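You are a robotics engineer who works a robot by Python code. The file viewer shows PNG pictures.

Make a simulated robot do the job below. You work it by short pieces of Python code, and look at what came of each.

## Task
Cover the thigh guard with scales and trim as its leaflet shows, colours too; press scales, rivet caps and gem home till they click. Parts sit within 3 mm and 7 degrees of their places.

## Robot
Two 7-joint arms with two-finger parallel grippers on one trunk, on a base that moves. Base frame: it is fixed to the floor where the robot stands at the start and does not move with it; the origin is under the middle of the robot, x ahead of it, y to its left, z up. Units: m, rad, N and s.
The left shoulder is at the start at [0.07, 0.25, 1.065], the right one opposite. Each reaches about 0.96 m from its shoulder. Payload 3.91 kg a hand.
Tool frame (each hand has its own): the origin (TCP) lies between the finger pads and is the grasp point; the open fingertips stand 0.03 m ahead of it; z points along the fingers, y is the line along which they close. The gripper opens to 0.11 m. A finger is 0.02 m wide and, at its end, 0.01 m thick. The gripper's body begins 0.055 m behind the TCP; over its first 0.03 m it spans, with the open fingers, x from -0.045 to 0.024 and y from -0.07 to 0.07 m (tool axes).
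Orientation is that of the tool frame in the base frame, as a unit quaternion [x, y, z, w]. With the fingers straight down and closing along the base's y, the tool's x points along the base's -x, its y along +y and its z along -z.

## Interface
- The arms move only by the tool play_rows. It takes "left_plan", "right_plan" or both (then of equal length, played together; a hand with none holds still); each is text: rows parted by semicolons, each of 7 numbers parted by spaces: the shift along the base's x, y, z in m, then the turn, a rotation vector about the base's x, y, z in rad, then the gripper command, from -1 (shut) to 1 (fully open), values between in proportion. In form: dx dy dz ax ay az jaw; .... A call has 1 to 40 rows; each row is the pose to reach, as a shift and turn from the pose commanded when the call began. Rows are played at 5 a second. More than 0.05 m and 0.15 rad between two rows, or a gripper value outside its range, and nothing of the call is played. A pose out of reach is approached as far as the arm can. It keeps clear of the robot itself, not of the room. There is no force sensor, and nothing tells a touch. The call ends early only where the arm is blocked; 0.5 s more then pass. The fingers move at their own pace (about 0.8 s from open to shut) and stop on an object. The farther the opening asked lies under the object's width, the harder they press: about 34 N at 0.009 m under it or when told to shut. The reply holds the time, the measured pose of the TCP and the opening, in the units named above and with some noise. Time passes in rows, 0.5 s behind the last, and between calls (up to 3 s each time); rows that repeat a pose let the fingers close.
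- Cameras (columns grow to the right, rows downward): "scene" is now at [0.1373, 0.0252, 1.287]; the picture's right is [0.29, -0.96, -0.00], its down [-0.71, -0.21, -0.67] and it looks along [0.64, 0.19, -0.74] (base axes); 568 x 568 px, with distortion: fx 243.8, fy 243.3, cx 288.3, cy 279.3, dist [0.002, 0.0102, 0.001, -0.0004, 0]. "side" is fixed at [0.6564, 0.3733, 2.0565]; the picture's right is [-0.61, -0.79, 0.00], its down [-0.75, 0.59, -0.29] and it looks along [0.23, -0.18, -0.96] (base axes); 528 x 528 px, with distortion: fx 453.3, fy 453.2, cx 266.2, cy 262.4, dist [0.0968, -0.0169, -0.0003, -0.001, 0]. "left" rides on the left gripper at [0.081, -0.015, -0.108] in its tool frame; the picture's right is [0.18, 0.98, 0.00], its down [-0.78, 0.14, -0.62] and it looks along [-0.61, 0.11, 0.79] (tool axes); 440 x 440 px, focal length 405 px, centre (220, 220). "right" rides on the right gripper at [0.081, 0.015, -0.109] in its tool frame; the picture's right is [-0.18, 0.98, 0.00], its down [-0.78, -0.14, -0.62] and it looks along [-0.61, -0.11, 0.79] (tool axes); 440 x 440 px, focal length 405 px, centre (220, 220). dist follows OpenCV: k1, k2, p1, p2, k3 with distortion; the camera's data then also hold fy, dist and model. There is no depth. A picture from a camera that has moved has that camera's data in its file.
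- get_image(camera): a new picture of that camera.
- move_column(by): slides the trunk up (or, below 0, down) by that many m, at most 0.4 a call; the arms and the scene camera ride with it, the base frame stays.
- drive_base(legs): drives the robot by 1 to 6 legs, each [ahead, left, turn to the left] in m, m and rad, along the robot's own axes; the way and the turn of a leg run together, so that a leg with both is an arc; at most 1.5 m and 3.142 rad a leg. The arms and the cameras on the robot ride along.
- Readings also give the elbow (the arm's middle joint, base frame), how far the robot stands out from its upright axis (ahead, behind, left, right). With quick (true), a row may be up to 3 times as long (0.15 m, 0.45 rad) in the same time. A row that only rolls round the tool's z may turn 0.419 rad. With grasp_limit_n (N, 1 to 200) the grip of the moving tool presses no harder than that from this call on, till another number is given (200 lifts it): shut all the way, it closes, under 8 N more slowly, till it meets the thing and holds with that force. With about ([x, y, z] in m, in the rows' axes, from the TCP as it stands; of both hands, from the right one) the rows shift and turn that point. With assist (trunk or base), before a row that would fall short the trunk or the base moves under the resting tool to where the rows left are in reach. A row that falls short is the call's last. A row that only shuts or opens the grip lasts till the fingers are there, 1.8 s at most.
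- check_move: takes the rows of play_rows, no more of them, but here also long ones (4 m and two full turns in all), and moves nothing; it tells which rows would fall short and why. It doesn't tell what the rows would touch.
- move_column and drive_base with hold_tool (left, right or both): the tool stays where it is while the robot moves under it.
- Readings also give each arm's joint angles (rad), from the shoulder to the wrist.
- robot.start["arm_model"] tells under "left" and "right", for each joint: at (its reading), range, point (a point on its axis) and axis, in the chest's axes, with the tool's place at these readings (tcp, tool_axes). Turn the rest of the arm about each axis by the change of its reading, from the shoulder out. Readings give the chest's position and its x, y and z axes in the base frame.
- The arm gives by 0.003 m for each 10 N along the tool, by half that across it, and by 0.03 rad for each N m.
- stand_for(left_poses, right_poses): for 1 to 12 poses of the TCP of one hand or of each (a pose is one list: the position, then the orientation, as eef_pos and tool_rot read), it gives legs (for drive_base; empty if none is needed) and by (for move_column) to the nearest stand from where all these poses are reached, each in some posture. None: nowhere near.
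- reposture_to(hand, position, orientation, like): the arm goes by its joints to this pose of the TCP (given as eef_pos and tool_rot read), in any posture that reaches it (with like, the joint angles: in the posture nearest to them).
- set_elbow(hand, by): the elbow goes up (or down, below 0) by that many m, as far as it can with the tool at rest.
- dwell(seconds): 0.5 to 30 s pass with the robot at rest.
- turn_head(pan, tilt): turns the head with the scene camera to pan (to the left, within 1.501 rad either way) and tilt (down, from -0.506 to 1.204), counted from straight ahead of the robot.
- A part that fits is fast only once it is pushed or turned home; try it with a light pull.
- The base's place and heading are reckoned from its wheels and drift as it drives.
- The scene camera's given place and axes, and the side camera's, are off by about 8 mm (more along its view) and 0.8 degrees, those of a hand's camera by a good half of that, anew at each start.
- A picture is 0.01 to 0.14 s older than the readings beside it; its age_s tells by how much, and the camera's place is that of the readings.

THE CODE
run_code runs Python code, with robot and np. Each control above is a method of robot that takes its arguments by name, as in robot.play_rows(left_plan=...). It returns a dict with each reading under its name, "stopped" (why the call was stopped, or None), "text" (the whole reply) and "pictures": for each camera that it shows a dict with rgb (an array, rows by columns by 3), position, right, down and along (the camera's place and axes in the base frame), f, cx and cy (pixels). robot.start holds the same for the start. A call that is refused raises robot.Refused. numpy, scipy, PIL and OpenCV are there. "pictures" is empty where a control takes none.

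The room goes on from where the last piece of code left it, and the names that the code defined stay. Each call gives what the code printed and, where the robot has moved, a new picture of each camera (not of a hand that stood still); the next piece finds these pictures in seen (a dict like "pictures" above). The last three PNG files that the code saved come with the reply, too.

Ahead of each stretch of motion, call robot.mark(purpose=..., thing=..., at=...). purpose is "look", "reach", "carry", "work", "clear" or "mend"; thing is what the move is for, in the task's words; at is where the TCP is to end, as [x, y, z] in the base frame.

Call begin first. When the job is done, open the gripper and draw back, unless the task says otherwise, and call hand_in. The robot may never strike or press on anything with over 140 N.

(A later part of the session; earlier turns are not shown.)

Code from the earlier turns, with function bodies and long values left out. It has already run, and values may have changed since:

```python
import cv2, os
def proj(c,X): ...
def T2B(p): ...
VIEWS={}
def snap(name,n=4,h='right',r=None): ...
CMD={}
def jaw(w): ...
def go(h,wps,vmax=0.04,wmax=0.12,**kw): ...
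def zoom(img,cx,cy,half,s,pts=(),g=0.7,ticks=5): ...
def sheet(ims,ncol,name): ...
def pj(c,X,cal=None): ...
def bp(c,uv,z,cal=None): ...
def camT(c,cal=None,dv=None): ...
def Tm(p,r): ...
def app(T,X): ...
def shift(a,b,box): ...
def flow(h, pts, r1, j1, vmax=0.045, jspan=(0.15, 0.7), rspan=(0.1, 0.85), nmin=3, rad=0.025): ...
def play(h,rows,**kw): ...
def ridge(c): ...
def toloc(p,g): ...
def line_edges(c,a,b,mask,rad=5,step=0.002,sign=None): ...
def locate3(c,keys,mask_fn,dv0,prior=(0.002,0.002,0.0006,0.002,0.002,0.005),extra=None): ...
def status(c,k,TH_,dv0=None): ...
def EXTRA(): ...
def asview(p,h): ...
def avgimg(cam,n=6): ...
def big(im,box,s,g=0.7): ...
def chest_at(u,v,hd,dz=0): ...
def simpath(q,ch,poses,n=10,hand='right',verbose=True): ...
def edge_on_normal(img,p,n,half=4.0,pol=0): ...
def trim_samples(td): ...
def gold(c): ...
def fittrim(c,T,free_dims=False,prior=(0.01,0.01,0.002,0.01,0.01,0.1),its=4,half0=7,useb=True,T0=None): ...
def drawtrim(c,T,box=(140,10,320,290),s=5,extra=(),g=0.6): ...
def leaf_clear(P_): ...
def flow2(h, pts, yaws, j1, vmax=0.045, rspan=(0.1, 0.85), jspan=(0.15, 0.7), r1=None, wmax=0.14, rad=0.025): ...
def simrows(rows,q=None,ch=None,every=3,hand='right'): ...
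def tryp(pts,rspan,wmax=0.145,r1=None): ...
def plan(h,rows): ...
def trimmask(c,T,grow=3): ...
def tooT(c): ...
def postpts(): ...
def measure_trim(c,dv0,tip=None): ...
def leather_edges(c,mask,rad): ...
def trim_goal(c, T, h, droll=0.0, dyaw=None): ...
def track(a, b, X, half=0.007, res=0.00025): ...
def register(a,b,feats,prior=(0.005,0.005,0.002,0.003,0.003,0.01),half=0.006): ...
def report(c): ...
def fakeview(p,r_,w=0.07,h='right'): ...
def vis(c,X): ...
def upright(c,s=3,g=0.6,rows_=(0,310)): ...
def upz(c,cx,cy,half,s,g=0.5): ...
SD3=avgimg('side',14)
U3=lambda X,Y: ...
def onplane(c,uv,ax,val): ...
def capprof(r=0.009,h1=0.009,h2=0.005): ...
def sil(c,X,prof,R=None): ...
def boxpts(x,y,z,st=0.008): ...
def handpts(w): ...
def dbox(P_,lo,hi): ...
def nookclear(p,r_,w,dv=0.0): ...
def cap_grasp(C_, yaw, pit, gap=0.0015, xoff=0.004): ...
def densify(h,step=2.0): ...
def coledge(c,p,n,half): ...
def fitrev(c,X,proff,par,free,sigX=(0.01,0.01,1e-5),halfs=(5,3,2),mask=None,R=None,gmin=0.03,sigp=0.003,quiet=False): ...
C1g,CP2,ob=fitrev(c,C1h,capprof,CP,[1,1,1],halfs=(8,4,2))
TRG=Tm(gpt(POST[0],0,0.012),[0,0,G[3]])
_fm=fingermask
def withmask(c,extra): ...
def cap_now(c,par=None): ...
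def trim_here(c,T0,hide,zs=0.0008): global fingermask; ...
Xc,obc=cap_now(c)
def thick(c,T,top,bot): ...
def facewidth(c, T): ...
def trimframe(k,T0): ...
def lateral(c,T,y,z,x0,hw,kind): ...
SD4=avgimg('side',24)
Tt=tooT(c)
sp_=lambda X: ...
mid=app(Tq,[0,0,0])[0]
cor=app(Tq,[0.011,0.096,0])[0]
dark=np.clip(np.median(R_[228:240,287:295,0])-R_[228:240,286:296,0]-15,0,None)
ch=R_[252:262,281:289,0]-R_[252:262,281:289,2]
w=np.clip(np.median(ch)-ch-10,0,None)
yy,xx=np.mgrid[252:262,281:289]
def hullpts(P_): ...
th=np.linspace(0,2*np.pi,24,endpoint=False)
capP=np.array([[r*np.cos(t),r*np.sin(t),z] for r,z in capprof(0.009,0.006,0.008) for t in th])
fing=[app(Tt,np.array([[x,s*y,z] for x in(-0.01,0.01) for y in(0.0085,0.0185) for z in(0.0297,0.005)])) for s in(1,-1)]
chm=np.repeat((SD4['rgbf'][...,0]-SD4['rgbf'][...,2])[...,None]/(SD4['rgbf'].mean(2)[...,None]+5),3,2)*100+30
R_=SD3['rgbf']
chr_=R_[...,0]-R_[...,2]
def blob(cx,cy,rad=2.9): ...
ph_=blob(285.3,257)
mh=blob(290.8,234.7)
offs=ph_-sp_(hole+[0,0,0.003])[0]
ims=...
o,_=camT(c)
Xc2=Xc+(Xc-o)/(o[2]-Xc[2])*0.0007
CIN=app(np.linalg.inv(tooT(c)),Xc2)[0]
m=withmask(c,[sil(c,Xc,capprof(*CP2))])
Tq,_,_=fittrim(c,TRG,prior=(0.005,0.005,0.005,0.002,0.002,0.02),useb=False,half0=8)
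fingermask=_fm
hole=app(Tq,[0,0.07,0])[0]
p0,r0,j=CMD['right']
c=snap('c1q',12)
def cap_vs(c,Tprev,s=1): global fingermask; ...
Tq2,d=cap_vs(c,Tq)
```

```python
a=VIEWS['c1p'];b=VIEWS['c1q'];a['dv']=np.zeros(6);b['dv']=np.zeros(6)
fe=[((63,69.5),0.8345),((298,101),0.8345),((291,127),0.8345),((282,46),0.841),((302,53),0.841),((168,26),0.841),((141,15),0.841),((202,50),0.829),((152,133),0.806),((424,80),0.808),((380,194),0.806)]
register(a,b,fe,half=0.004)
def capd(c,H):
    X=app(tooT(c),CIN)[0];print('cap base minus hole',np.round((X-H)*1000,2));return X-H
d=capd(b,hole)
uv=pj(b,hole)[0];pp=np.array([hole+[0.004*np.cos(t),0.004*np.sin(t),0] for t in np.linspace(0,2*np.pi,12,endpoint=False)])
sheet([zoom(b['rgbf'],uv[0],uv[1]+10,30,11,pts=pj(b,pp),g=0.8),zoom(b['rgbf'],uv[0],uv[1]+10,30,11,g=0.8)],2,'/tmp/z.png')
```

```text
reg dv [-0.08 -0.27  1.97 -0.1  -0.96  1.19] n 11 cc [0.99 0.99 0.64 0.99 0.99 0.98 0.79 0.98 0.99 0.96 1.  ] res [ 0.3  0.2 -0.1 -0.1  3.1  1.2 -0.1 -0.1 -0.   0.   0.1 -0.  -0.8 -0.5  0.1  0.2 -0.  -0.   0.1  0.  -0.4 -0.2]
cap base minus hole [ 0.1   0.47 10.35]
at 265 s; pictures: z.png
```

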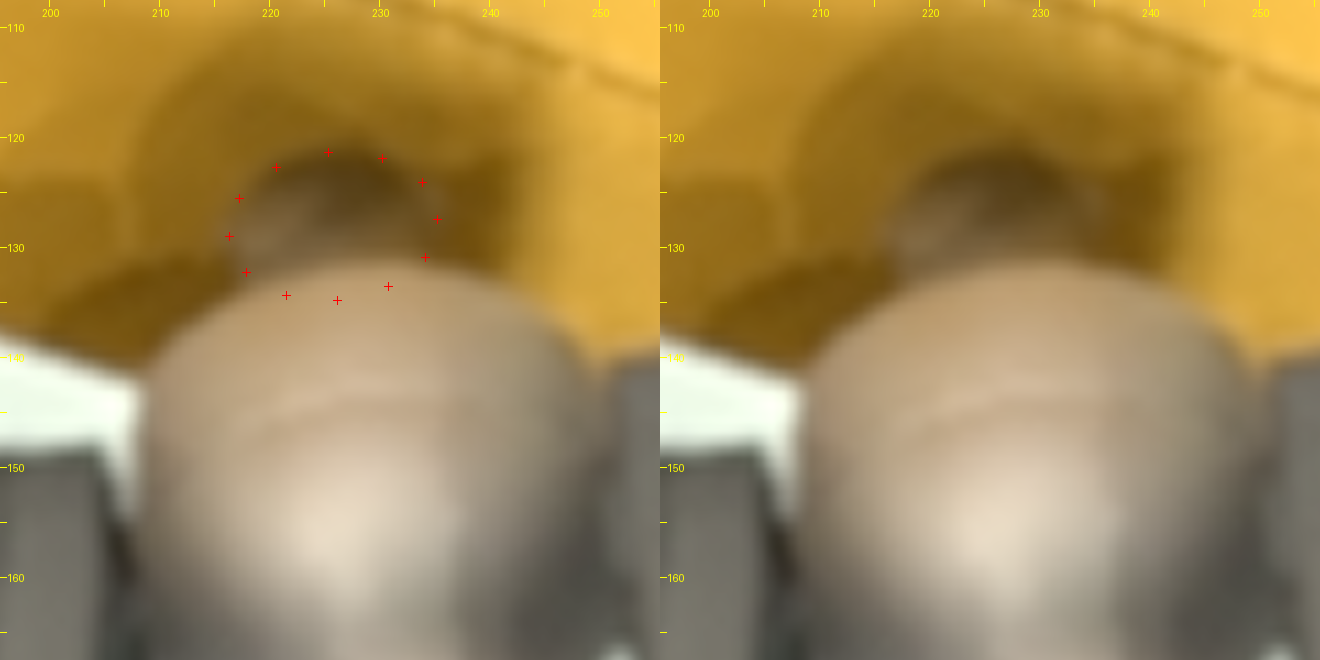

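```python
p0,r0,j=CMD['right'];p1=p0+[-0.0001,-0.0005,0];ZSEAT=p0[2]-0.01035
robot.mark(purpose='work',thing='first rivet cap',at=list(map(float,T2B([p1[0],p1[1],ZSEAT]))))
r=go('right',[(p1+[0,0,-0.0015],r0,j,1),(p1+[0,0,-0.007],r0,j,3)])
def feats_in(a,fe):return [bp(a,uv,z) for uv,z in fe]
FW=feats_in(a,[fe[i] for i in(0,1,3,4,5,7,8,9,10)])
def regto(b,ref,FW,dv0=None,half=0.004):
    b['dv']=(ref['dv'] if dv0 is None else dv0).copy();m=fingermask(ref);mb=fingermask(b);fe=[]
    for X in FW:
        ok=True
        for cc,mm in((ref,m),(b,mb)):
            uv=pj(cc,X)[0];ok&=bool(uv.min()>8 and uv.max()<431 and not mm[int(uv[1])-6:int(uv[1])+7,int(uv[0])-6:int(uv[0])+7].any())
        if ok:fe.append((pj(ref,X)[0],X[2]))
    register(ref,b,fe,half=half)
c=snap('c1r',10);regto(c,b,FW);d=capd(c,hole)
Xn,obn=cap_now(c)
uv=pj(c,hole)[0]
sheet([zoom(c['rgbf'],uv[0],uv[1]+10,45,8,pts=obn,g=0.8),zoom(c['rgbf'],uv[0],uv[1]+10,45,8,g=0.8)],2,'/tmp/z.png')
```

```text
t 266.0 stopped None T [ 0.7775 -0.5209  0.8758] w 0.0166 elbow [ 0.427 -0.78   1.12 ] q [ 0.83  1.11 -1.19  1.94  1.13 -1.05  0.08] chest z 1.2457
c1r tool [ 0.7771 -0.5205  0.8736] rot [ 0.1052 -0.3546  0.6203] cmd-meas [ 0.9948 -0.9258 -3.7806] [ 0.0077  0.0072 -0.0002]
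reg dv [-0.62 -0.19  2.19  0.93  1.65 -0.51] n 8 cc [1.   0.99 0.99 0.99 0.97 0.99 1.   0.99] res [-0.  -0.1  0.2  0.1 -0.1 -0.  -0.   0.   0.1  0.   0.   0.  -0.  -0.1  0.  -0. ]
cap base minus hole [0.97 0.28 8.53]
rev [ 0.7814 -0.5178  0.843 ] par [9.19 6.04 8.54] n 42 mad 0.20
cap moved in hand [ 0.1   0.08 -0.04]
at 266 s; pictures: scene, side, z.png
```

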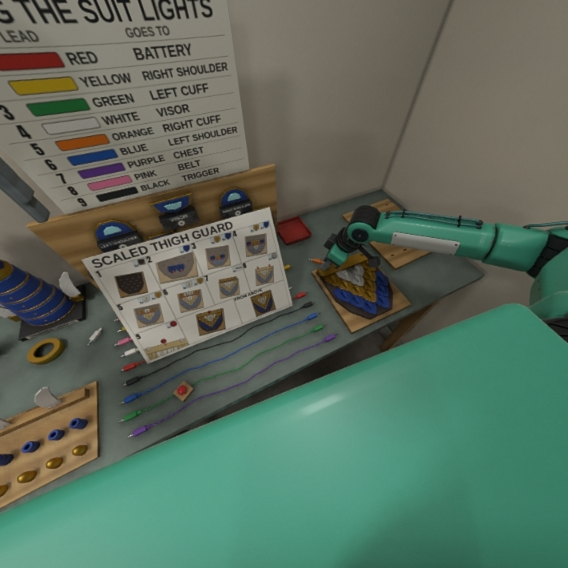

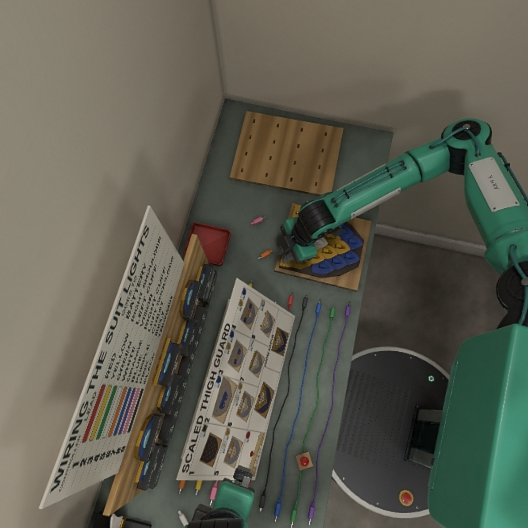

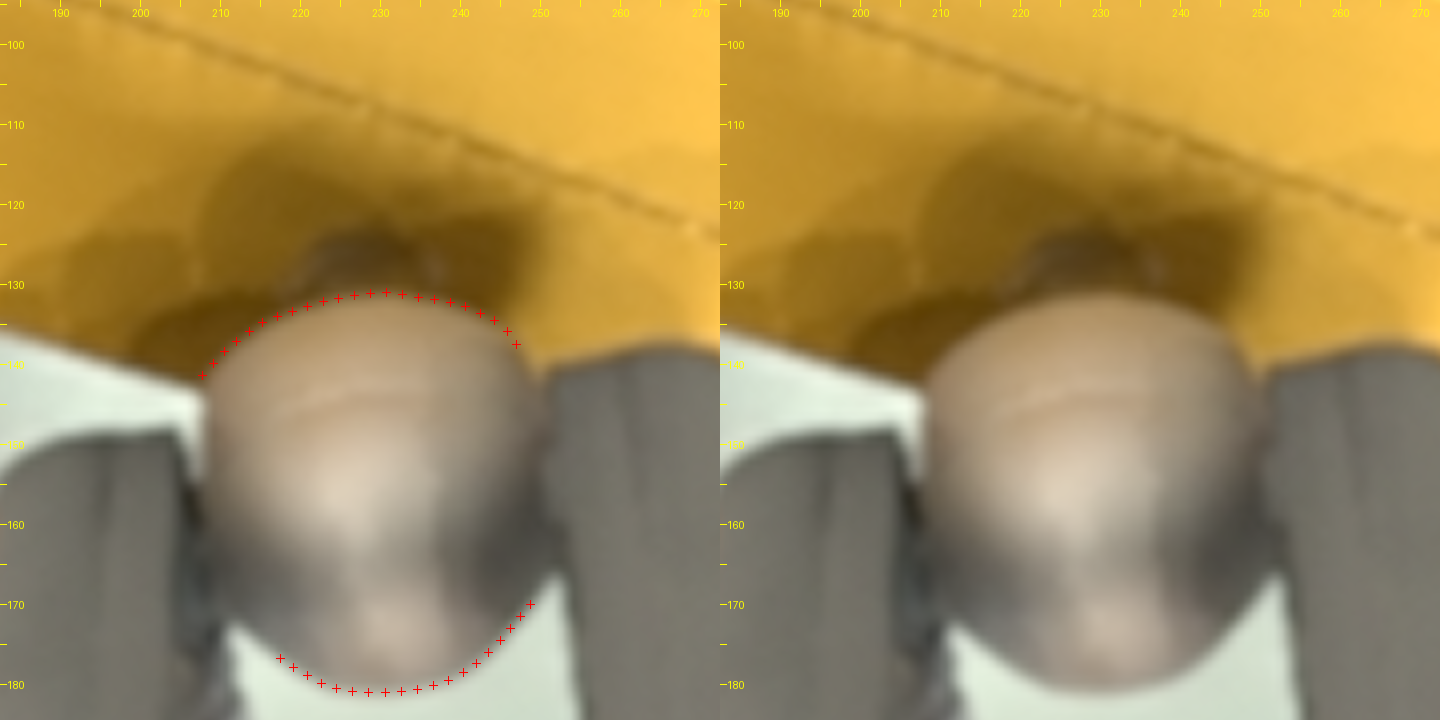

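```python
n0=VIEWS['nk0'];c8=dict(VIEWS['tr8']);c8.pop('dv',None)
m=_fm(c8);T8,_,_=fittrim(c8,Tm([0.7771,-0.5908,0.8348],[0,0,-0.0229]),prior=(0.005,0.005,0.005,0.002,0.002,0.02),useb=False,half0=4)
for s,uv in((1,[234.6,62.3]),(-1,[264.3,267.2])):
    H=app(T8,[0,s*0.07,0])[0]
    for z in(0.006,0.007,0.008,0.009,0.010):print(s,z,np.round((bp(c8,uv,H[2]+z)-H)*1000,2))
sheet([zoom(n0['rgbf'],411,39,16,22,g=0.8).rotate(180),zoom(VIEWS['tr7']['rgbf'],243,117,20,18,g=0.8),zoom(VIEWS['tr6']['rgbf'],241,111,16,22,g=0.8),zoom(VIEWS['now17']['rgbf'],243,231,24,15,g=0.6).rotate(180)],2,'/tmp/z.png')
```

```text
trim [ 0.7773 -0.5908  0.835 ] rot [-0.0229 -0.0001  0.0003] rms 0.33 {np.str_('h1'): 16, np.str_('h0'): 20, np.str_('a'): 85, np.str_('h-1'): 15, np.str_('b'): 0} 
1 0.006 [-1.06 -0.74  6.  ]
1 0.007 [-1.04 -0.44  7.  ]
1 0.008 [-1.01 -0.15  8.  ]
1 0.009 [-0.99  0.14  9.  ]
1 0.01 [-0.96  0.44 10.  ]
-1 0.006 [-1.05 -3.2   6.  ]
-1 0.007 [-1.01 -2.21  7.  ]
-1 0.008 [-0.97 -1.23  8.  ]
-1 0.009 [-0.93 -0.24  9.  ]
-1 0.01 [-0.89  0.74 10.  ]
at 266 s; pictures: z.png
```

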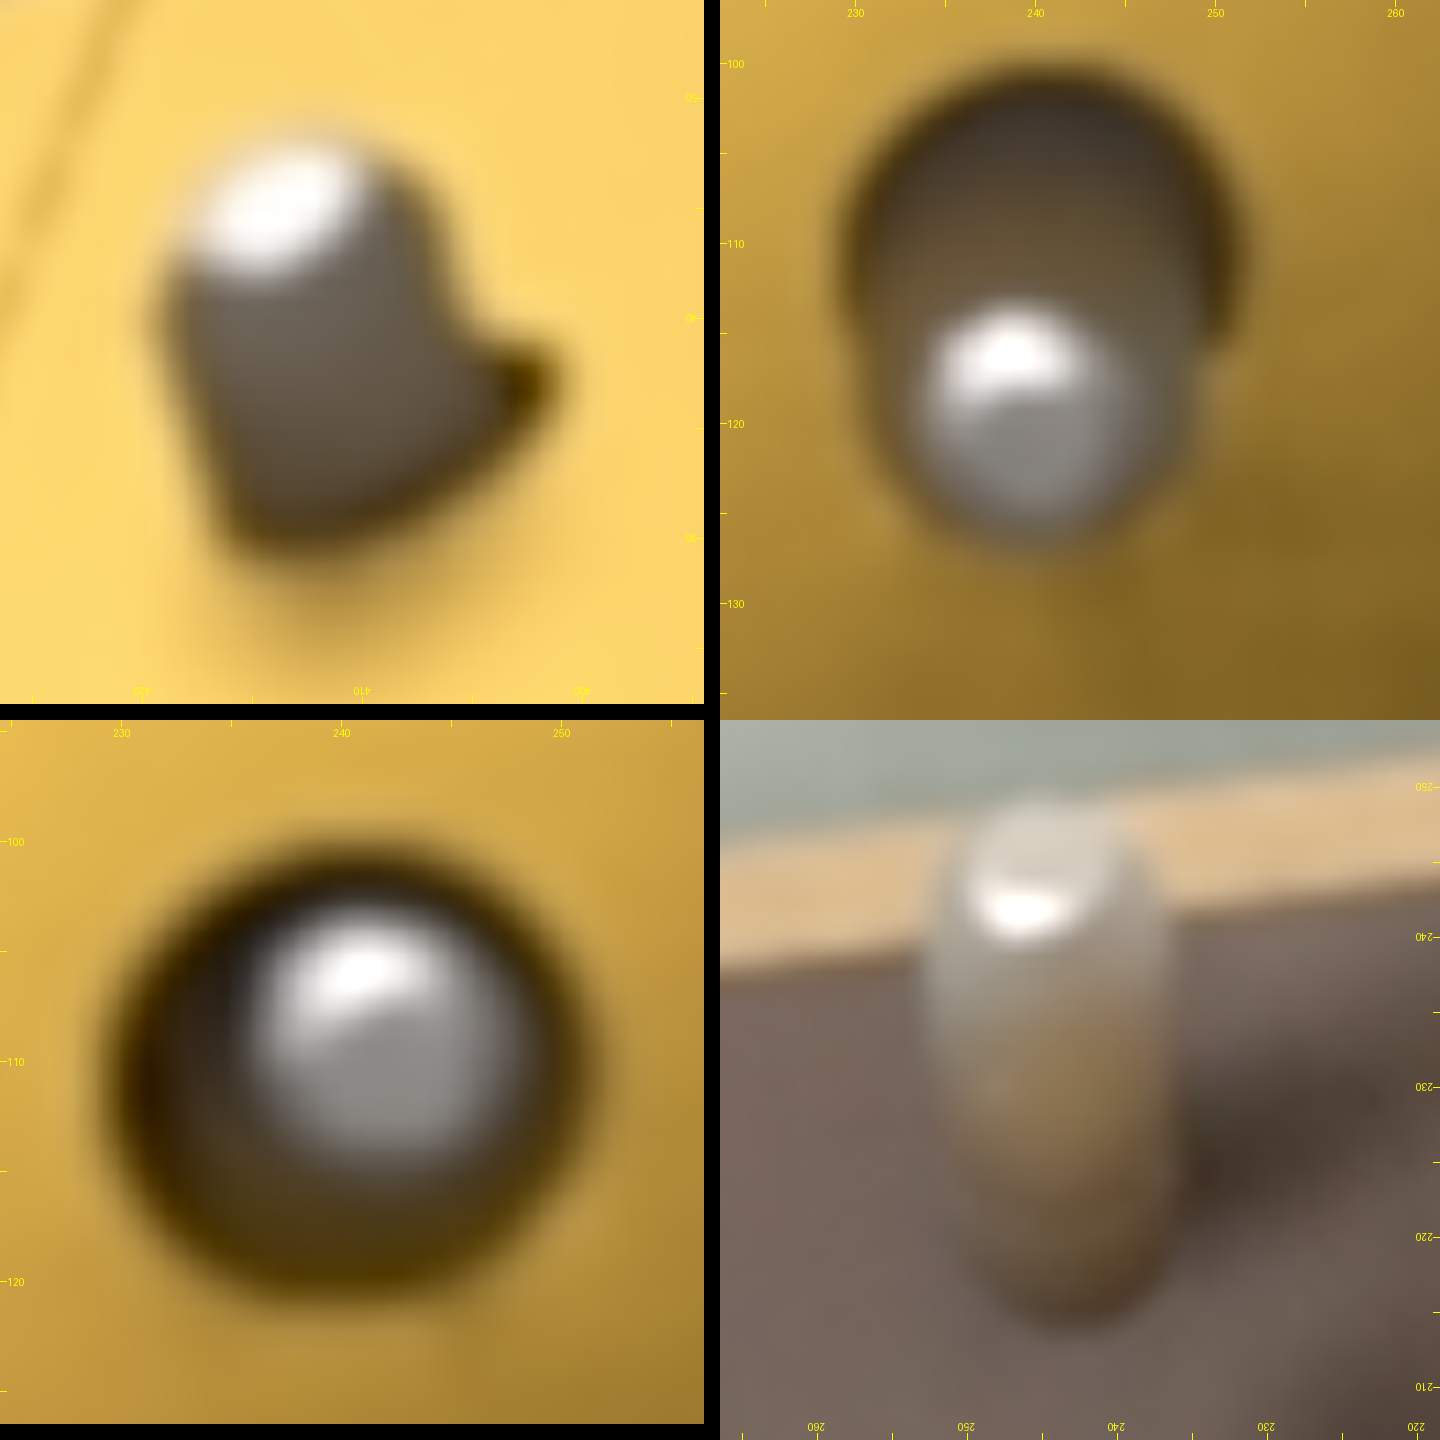

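```python
postL=hole+[-0.0009,0.0001,0]
p0,r0,j=CMD['right'];p1=p0+[-0.0013,0,0.0062]
robot.mark(purpose='mend',thing='first rivet cap',at=list(map(float,T2B([p1[0],p1[1],ZSEAT]))))
r=go('right',[(p0+[0,0,0.0062],r0,j,1),(p1,r0,j,1)])
c=snap('c1s',10);regto(c,VIEWS['c1q'],FW);d=capd(c,postL)
```

```text
t 266.8 stopped None T [ 0.7742 -0.521   0.877 ] w 0.0166 elbow [ 0.426 -0.781  1.12 ] q [ 0.83  1.12 -1.19  1.95  1.14 -1.06  0.08] chest z 1.2464
c1s tool [ 0.7746 -0.5212  0.8763] rot [ 0.1087 -0.3476  0.6196] cmd-meas [ 2.2383 -0.1834 -0.2723] [0.0042 0.0002 0.0006]
reg dv [-0.5   0.2   0.46  0.51 -1.2  -0.91] n 9 cc [1.   0.99 1.   1.   0.97 0.99 1.   0.96 0.99] res [-0.1 -0.2  0.3  0.1 -0.1 -0.   0.1  0.1 -0.1  0.1  0.  -0.   0.1 -0.1 -0.9 -0.2  0.2  0.2]
cap base minus hole [-0.47 -0.22  9.74]
at 267 s; pictures: scene, side
```

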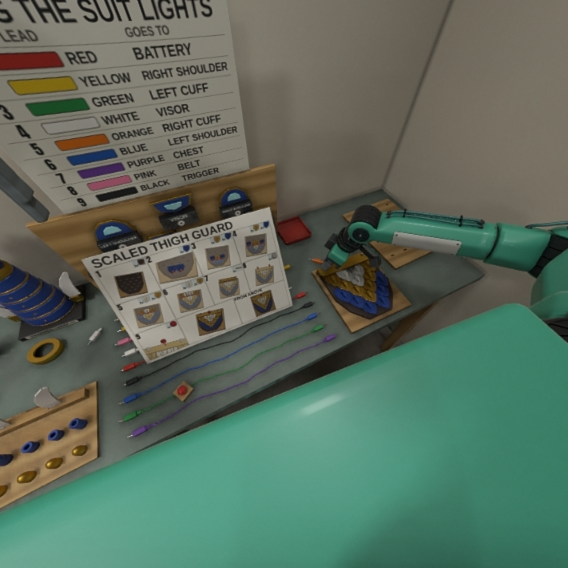

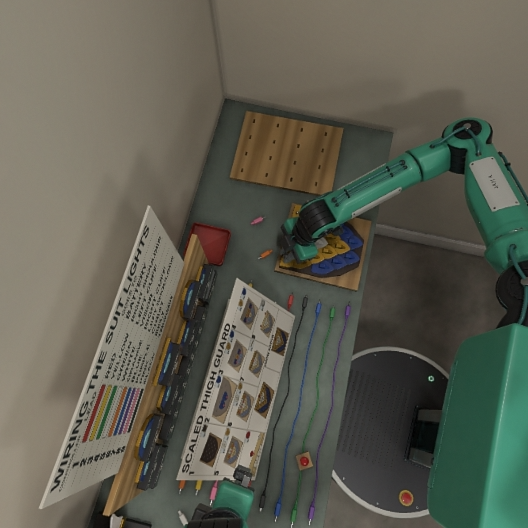

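```python
p0,r0,j=CMD['right'];ZSEAT=p0[2]-0.00974;p1=p0+[0.0001,0.0001,0]
robot.mark(purpose='work',thing='first rivet cap',at=list(map(float,T2B([p1[0],p1[1],ZSEAT]))))
r=go('right',[(p1+[0,0,-0.0045],r0,j,3)])
c=snap('c1t',10);regto(c,VIEWS['c1s'],FW);d=capd(c,postL)
Xn,obn=cap_now(c)
uv=pj(c,hole)[0]
sheet([zoom(c['rgbf'],uv[0],uv[1]+10,45,8,pts=obn,g=0.8),zoom(c['rgbf'],uv[0],uv[1]+10,45,8,g=0.8)],2,'/tmp/z.png')
```

```text
t 267.8 stopped None T [ 0.7741 -0.5223  0.8707] w 0.0166 elbow [ 0.427 -0.782  1.119] q [ 0.83  1.11 -1.19  1.94  1.14 -1.05  0.08] chest z 1.2465
c1t tool [ 0.773  -0.523   0.8718] rot [ 0.1089 -0.3477  0.619 ] cmd-meas [ 3.9748  1.6754 -0.2774] [0.004  0.0003 0.0011]
reg dv [1.42 1.11 0.77 1.03 1.42 0.77] n 9 cc [1.   0.97 0.99 0.99 0.95 0.99 0.99 0.87 0.99] res [ 0.1 -0.   0.2  0.2 -0.1 -0.  -0.3 -0.3 -0.   0.4  0.1 -0.2 -0.2 -0.   0.3  0.1 -0.2 -0.1]
cap base minus hole [-0.58 -0.83  5.3 ]
rev [ 0.779  -0.5188  0.8398] par [9.19 6.04 8.54] n 42 mad 0.16
cap moved in hand [ 0.05  0.1  -0.02]
at 268 s; pictures: scene, right, side, z.png
```

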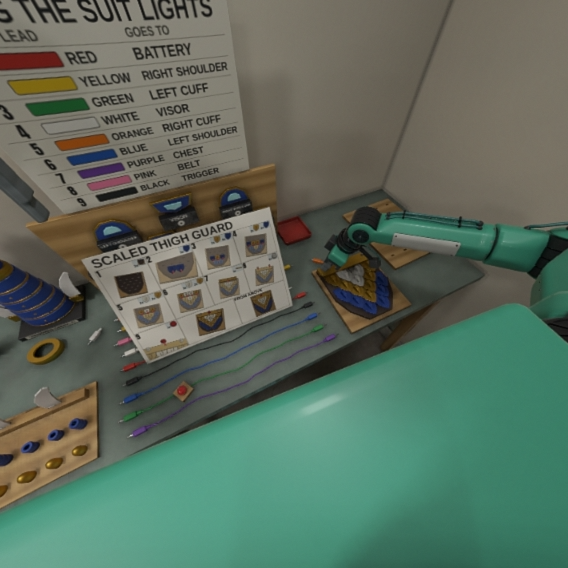

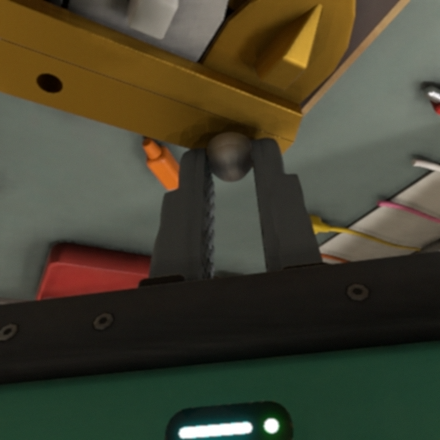

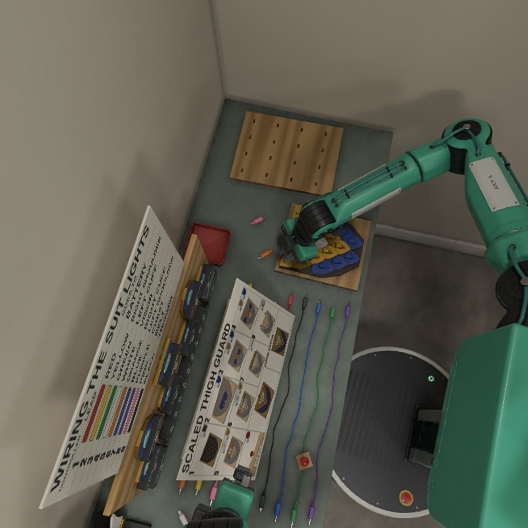

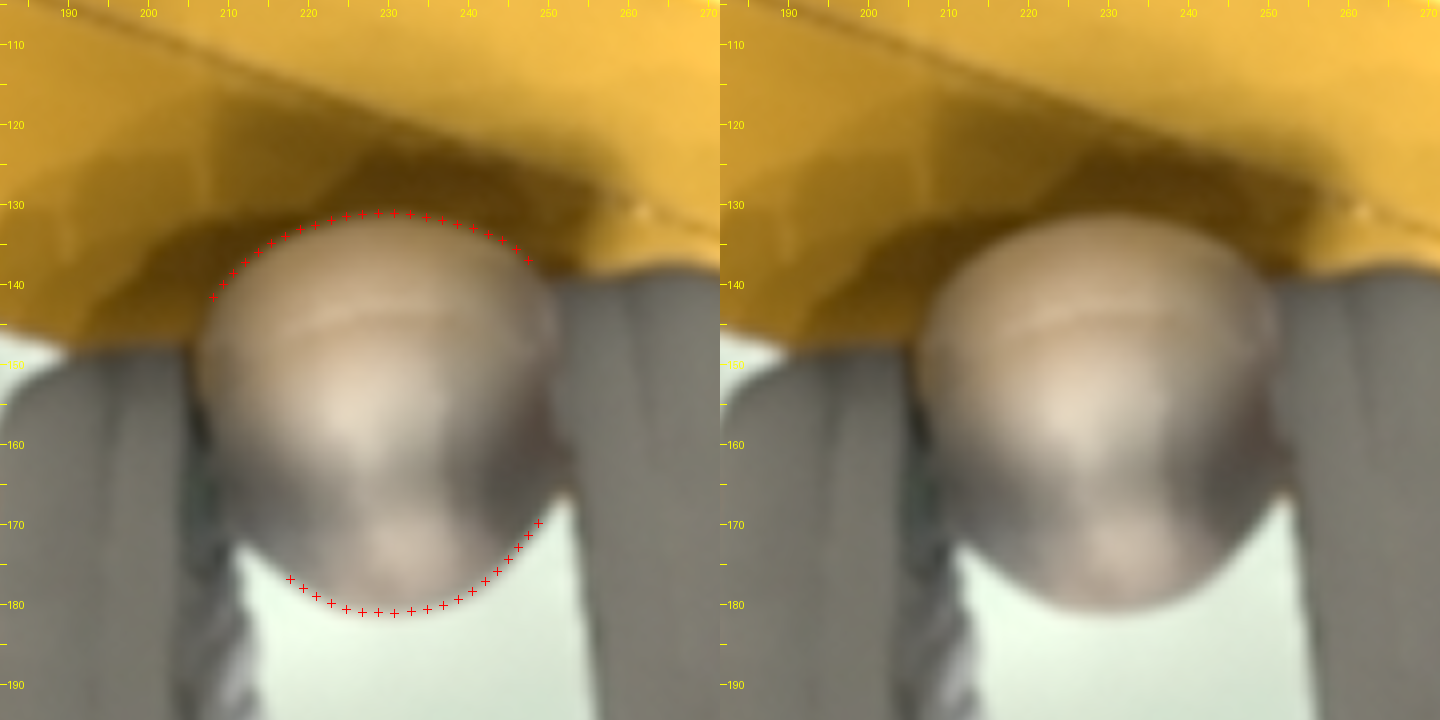

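```python
p0,r0,j=CMD['right'];p1=np.array([p0[0]+0.0004,p0[1]+0.0004,ZSEAT-0.007])
r=go('right',[(p1,r0,j,4)])
c=snap('c1u',10);regto(c,VIEWS['c1t'],FW);d=capd(c,postL)
Xn,obn=cap_now(c)
uv=pj(c,hole)[0]
sheet([zoom(c['rgbf'],uv[0],uv[1]+5,45,8,pts=obn,g=0.8),zoom(c['rgbf'],uv[0],uv[1]+5,45,8,g=0.8)],2,'/tmp/z.png')
```

```text
t 268.8 stopped None T [ 0.7746 -0.5228  0.867 ] w 0.0166 elbow [ 0.426 -0.777  1.118] q [ 0.82  1.1  -1.19  1.92  1.13 -1.04  0.08] chest z 1.2466
c1u tool [ 0.7734 -0.522   0.8683] rot [ 0.1093 -0.3509  0.6177] cmd-meas [ 3.9148  1.0822 -8.9711] [0.0036 0.0035 0.0025]
reg dv [ 1.38 -0.15  0.37 -0.4   3.44  1.31] n 8 cc [0.99 0.98 0.99 0.99 0.96 0.99 1.   0.99] res [ 0.1 -0.2  0.2  0.2 -0.2 -0.1  0.1 -0.1 -0.1  0.3  0.1  0.  -0.1 -0.  -0.1 -0.1]
cap base minus hole [-0.33 -1.14  1.06]
rev [ 0.7796 -0.519   0.8356] par [9.19 6.04 8.54] n 40 mad 0.22
cap moved in hand [-0.2  -0.03  0.08]
at 269 s; pictures: scene, right, side, z.png
```

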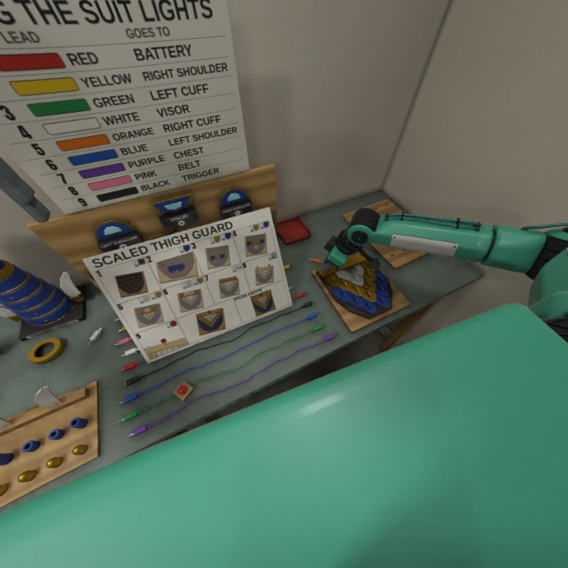

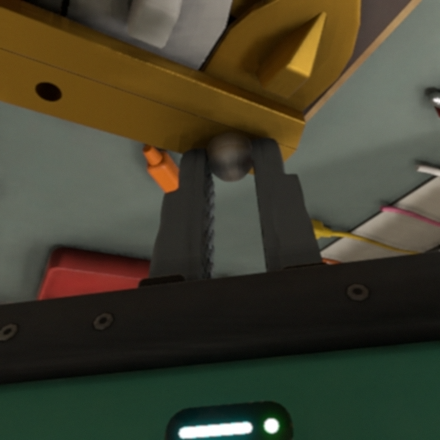

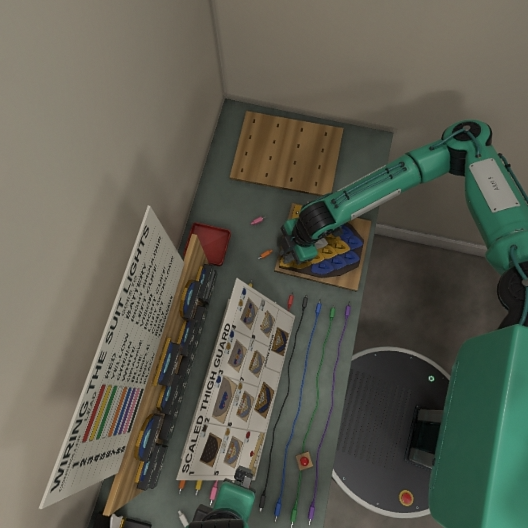

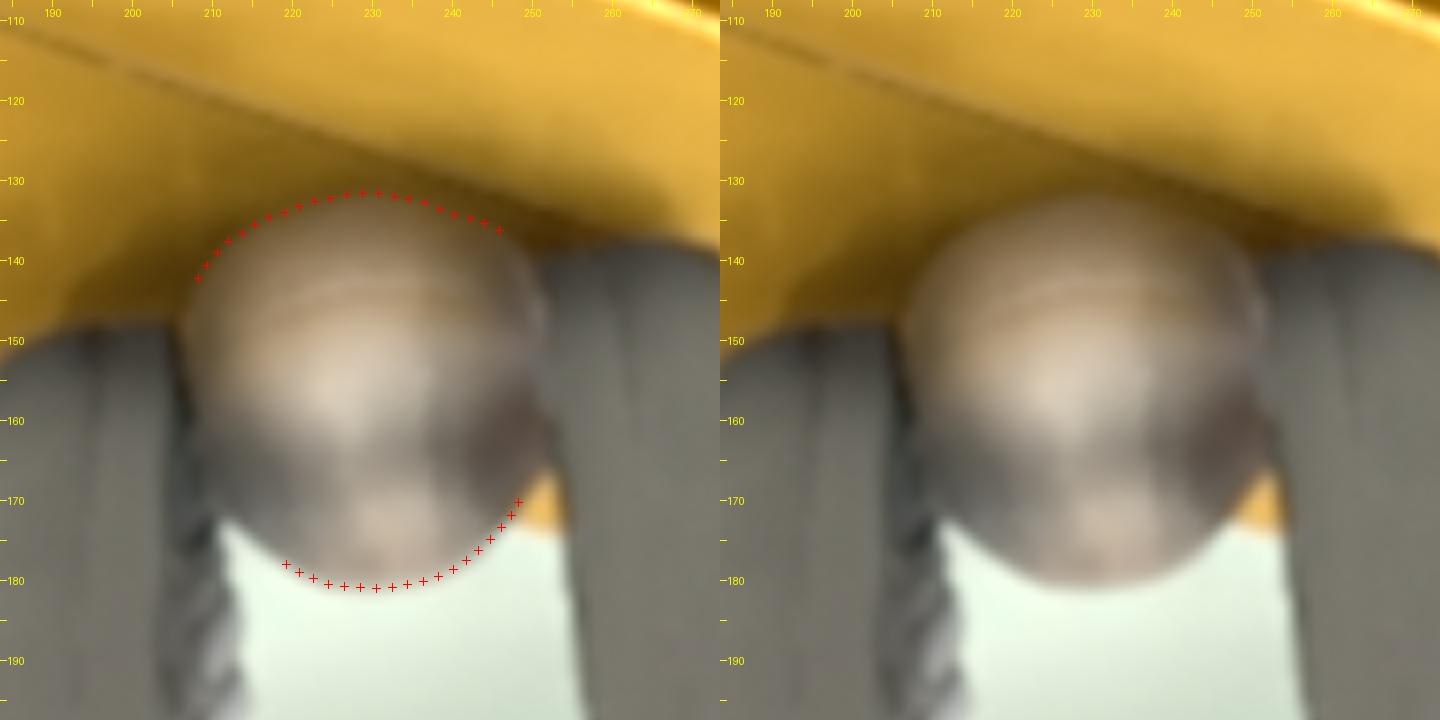

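```python
p0,r0,j=CMD['right'];p1=np.array([p0[0],p0[1],ZSEAT+0.0032])
r=go('right',[(p1,r0,j,3)])
c=snap('c1v',10);regto(c,VIEWS['c1u'],FW[:6]);d=capd(c,postL)
Xn,obn=cap_now(c)
u_=VIEWS['c1u']
print('trim',shift(u_,c,(25,70,75,112)),'corner',shift(u_,c,(275,95,320,150)),'plug',shift(u_,c,(135,146,172,195)),'tray',shift(u_,c,(35,240,140,290)),'yellow',shift(u_,c,(318,215,400,250)))
```

```text
t 269.7 stopped None T [ 0.7764 -0.5212  0.8669] w 0.0166 elbow [ 0.427 -0.781  1.118] q [ 0.82  1.1  -1.19  1.93  1.13 -1.05  0.08] chest z 1.2447
c1v tool [ 0.776  -0.5214  0.8692] rot [ 0.1082 -0.3474  0.6178] cmd-meas [1.3535 0.5297 0.3574] [ 0.0047 -0.      0.0024]
reg dv [-1.15 -0.38 -0.48 -0.47  3.63 -0.77] n 6 cc [1.   1.   0.99 1.   0.99 0.99] res [ 0.   0.   0.  -0.   0.  -0.  -0.   0.   0.  -0.  -0.1 -0. ]
cap base minus hole [-0.28 -1.12  1.03]
rev [ 0.7796 -0.519   0.8355] par [9.19 6.04 8.54] n 40 mad 0.27
cap moved in hand [-0.21 -0.01  0.08]
trim [-0.04 -0.08  1.  ] corner [ 0.02 -0.24  1.  ] plug [-1.02 -0.28  0.99] tray [-1.07  0.56  1.  ] yellow [-0.26  0.25  1.  ]
at 270 s; pictures: scene, side
```

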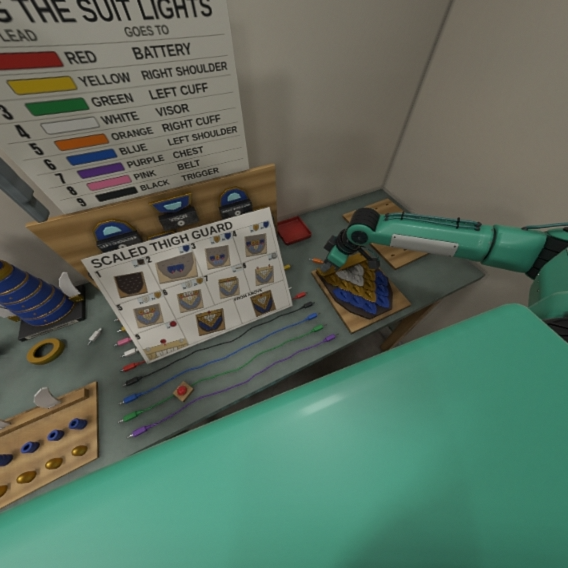

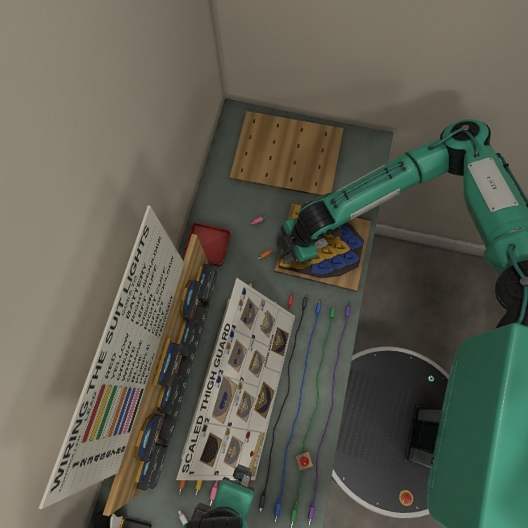

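```python
p0,r0,j=CMD['right']
robot.mark(purpose='clear',thing='first rivet cap',at=list(map(float,T2B(p0+[0,0,0.06]))))
r=go('right',[(p0,r0,jaw(0.028),1),(p0,r0,jaw(0.028),1)])
c=snap('c1w',10);regto(c,VIEWS['c1v'],FW[:6]);d=capd(c,postL)
Xs,par,obn=fitrev(c,postL,capprof,CP2,[0,0,0],sigX=(1e-5,1e-5,0.003),halfs=(3,2,2));print('seated cap z above trim',(Xs-postL)*1000)
uv=pj(c,hole)[0]
sheet([zoom(c['rgbf'],uv[0],uv[1]+5,45,8,pts=obn,g=0.8),zoom(c['rgbf'],uv[0],uv[1]+5,45,8,g=0.8)],2,'/tmp/z.png')
```

```text
t 270.5 stopped None T [ 0.7758 -0.5207  0.8709] w 0.0277 elbow [ 0.428 -0.776  1.118] q [ 0.82  1.1  -1.19  1.93  1.13 -1.05  0.08] chest z 1.245
c1w tool [ 0.7762 -0.5205  0.8707] rot [ 0.1111 -0.346   0.6187] cmd-meas [ 1.1558 -0.4519 -1.1544] [ 0.0018 -0.0014  0.0014]
reg dv [-1.38 -1.01  0.51 -0.97  1.63 -2.86] n 6 cc [1.   0.98 0.99 0.99 0.95 0.99] res [ 0.   0.1 -0.1 -0.1  0.   0.1  0.1 -0.1  0.  -0.4 -0.1  0.2]
cap base minus hole [-0.02 -0.97  3.72]
rev [ 0.7797 -0.5185  0.8353] par [9.19 6.04 8.54] n 77 mad 0.37
seated cap z above trim [ 0.0109 -0.4854  0.8057]
at 271 s; pictures: scene, right, side, z.png
```

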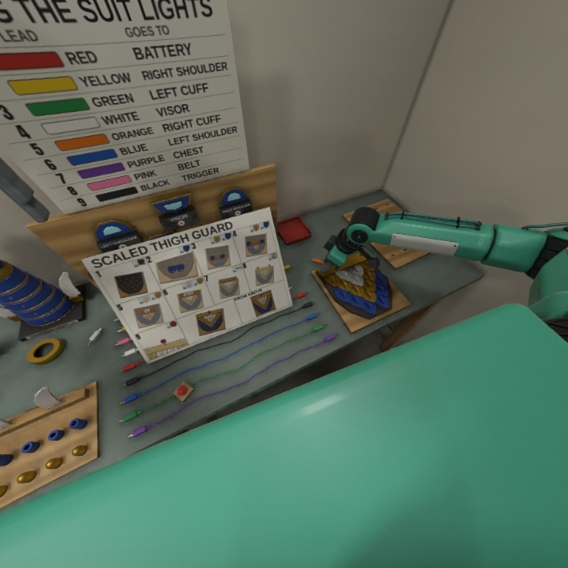

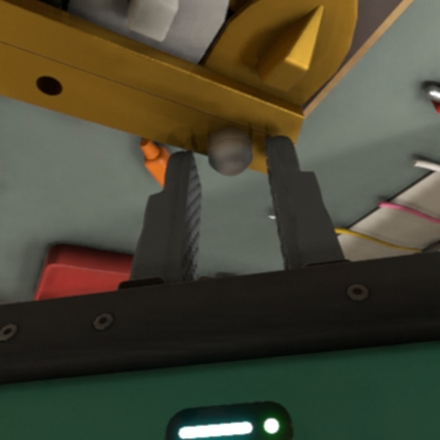

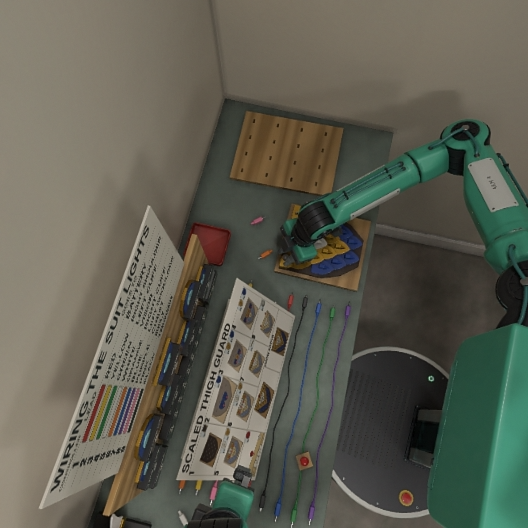

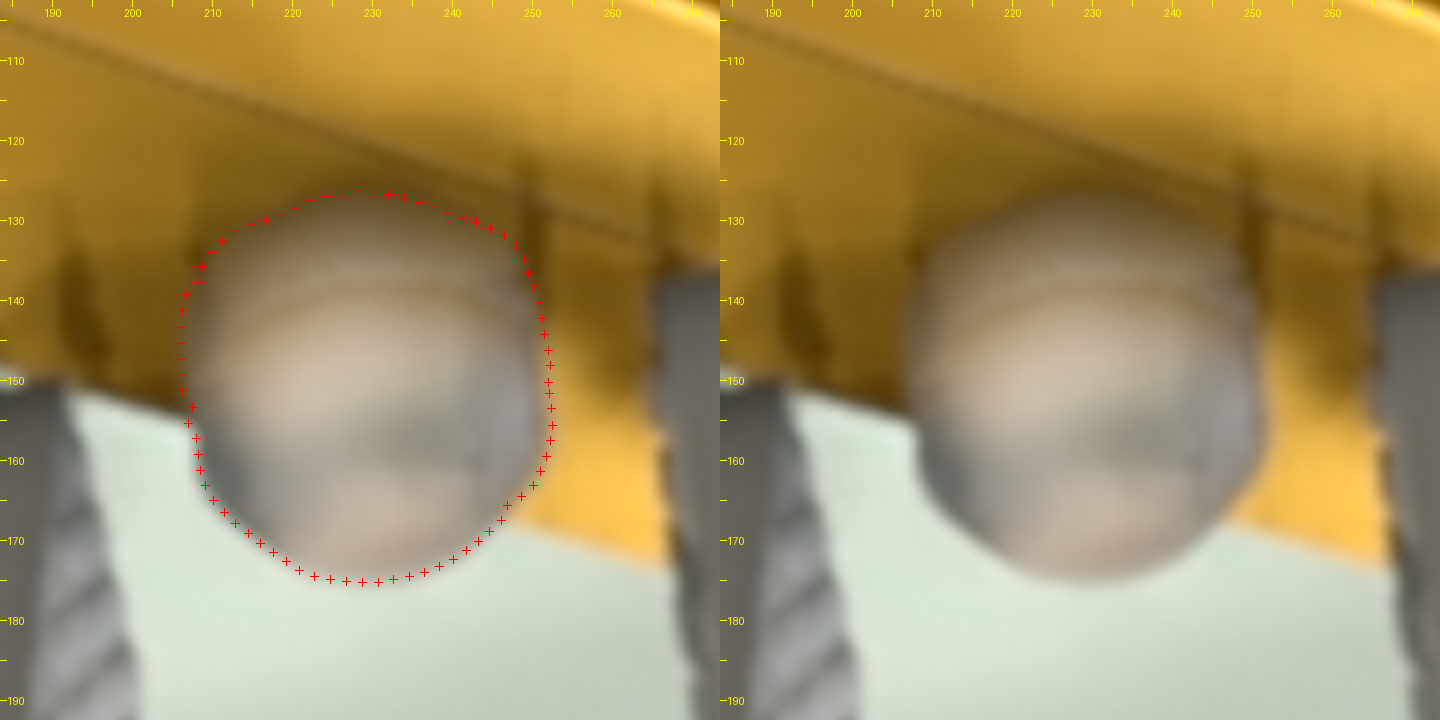

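```python
p0,r0,j=CMD['right']
r=play('right',flow('right',[p0+[-0.004,-0.003,0.025],p0+[-0.025,-0.018,0.07]],r0,jaw(0.036),jspan=(0.4,1.0)))
c=snap('c1x',8)
robot.mark(purpose='look',thing='second rivet cap',at=list(map(float,T2B(CMD['right'][0]))))
r2=robot.turn_head(pan=0.95,tilt=0.75)
SC5=avgimg('scene',20)
big(SC5['rgb'],(0,0,568,568),2,0.65).save('/tmp/b1.png')
big(SC5['rgb'],(120,130,420,420),5,0.65).save('/tmp/b2.png')
```

```text
t 271.6 stopped None T [ 0.7508 -0.5404  0.9391] w 0.0361 elbow [ 0.395 -0.795  1.155] q [ 0.87  1.23 -1.12  2.06  1.25 -1.13  0.07] chest z 1.245
c1x tool [ 0.7509 -0.5408  0.939 ] rot [ 0.1109 -0.3436  0.6161] cmd-meas [1.454  1.8922 0.5232] [ 0.002  -0.0038  0.0041]
at 273 s; pictures: scene, right, side, b1.png, b2.png
```

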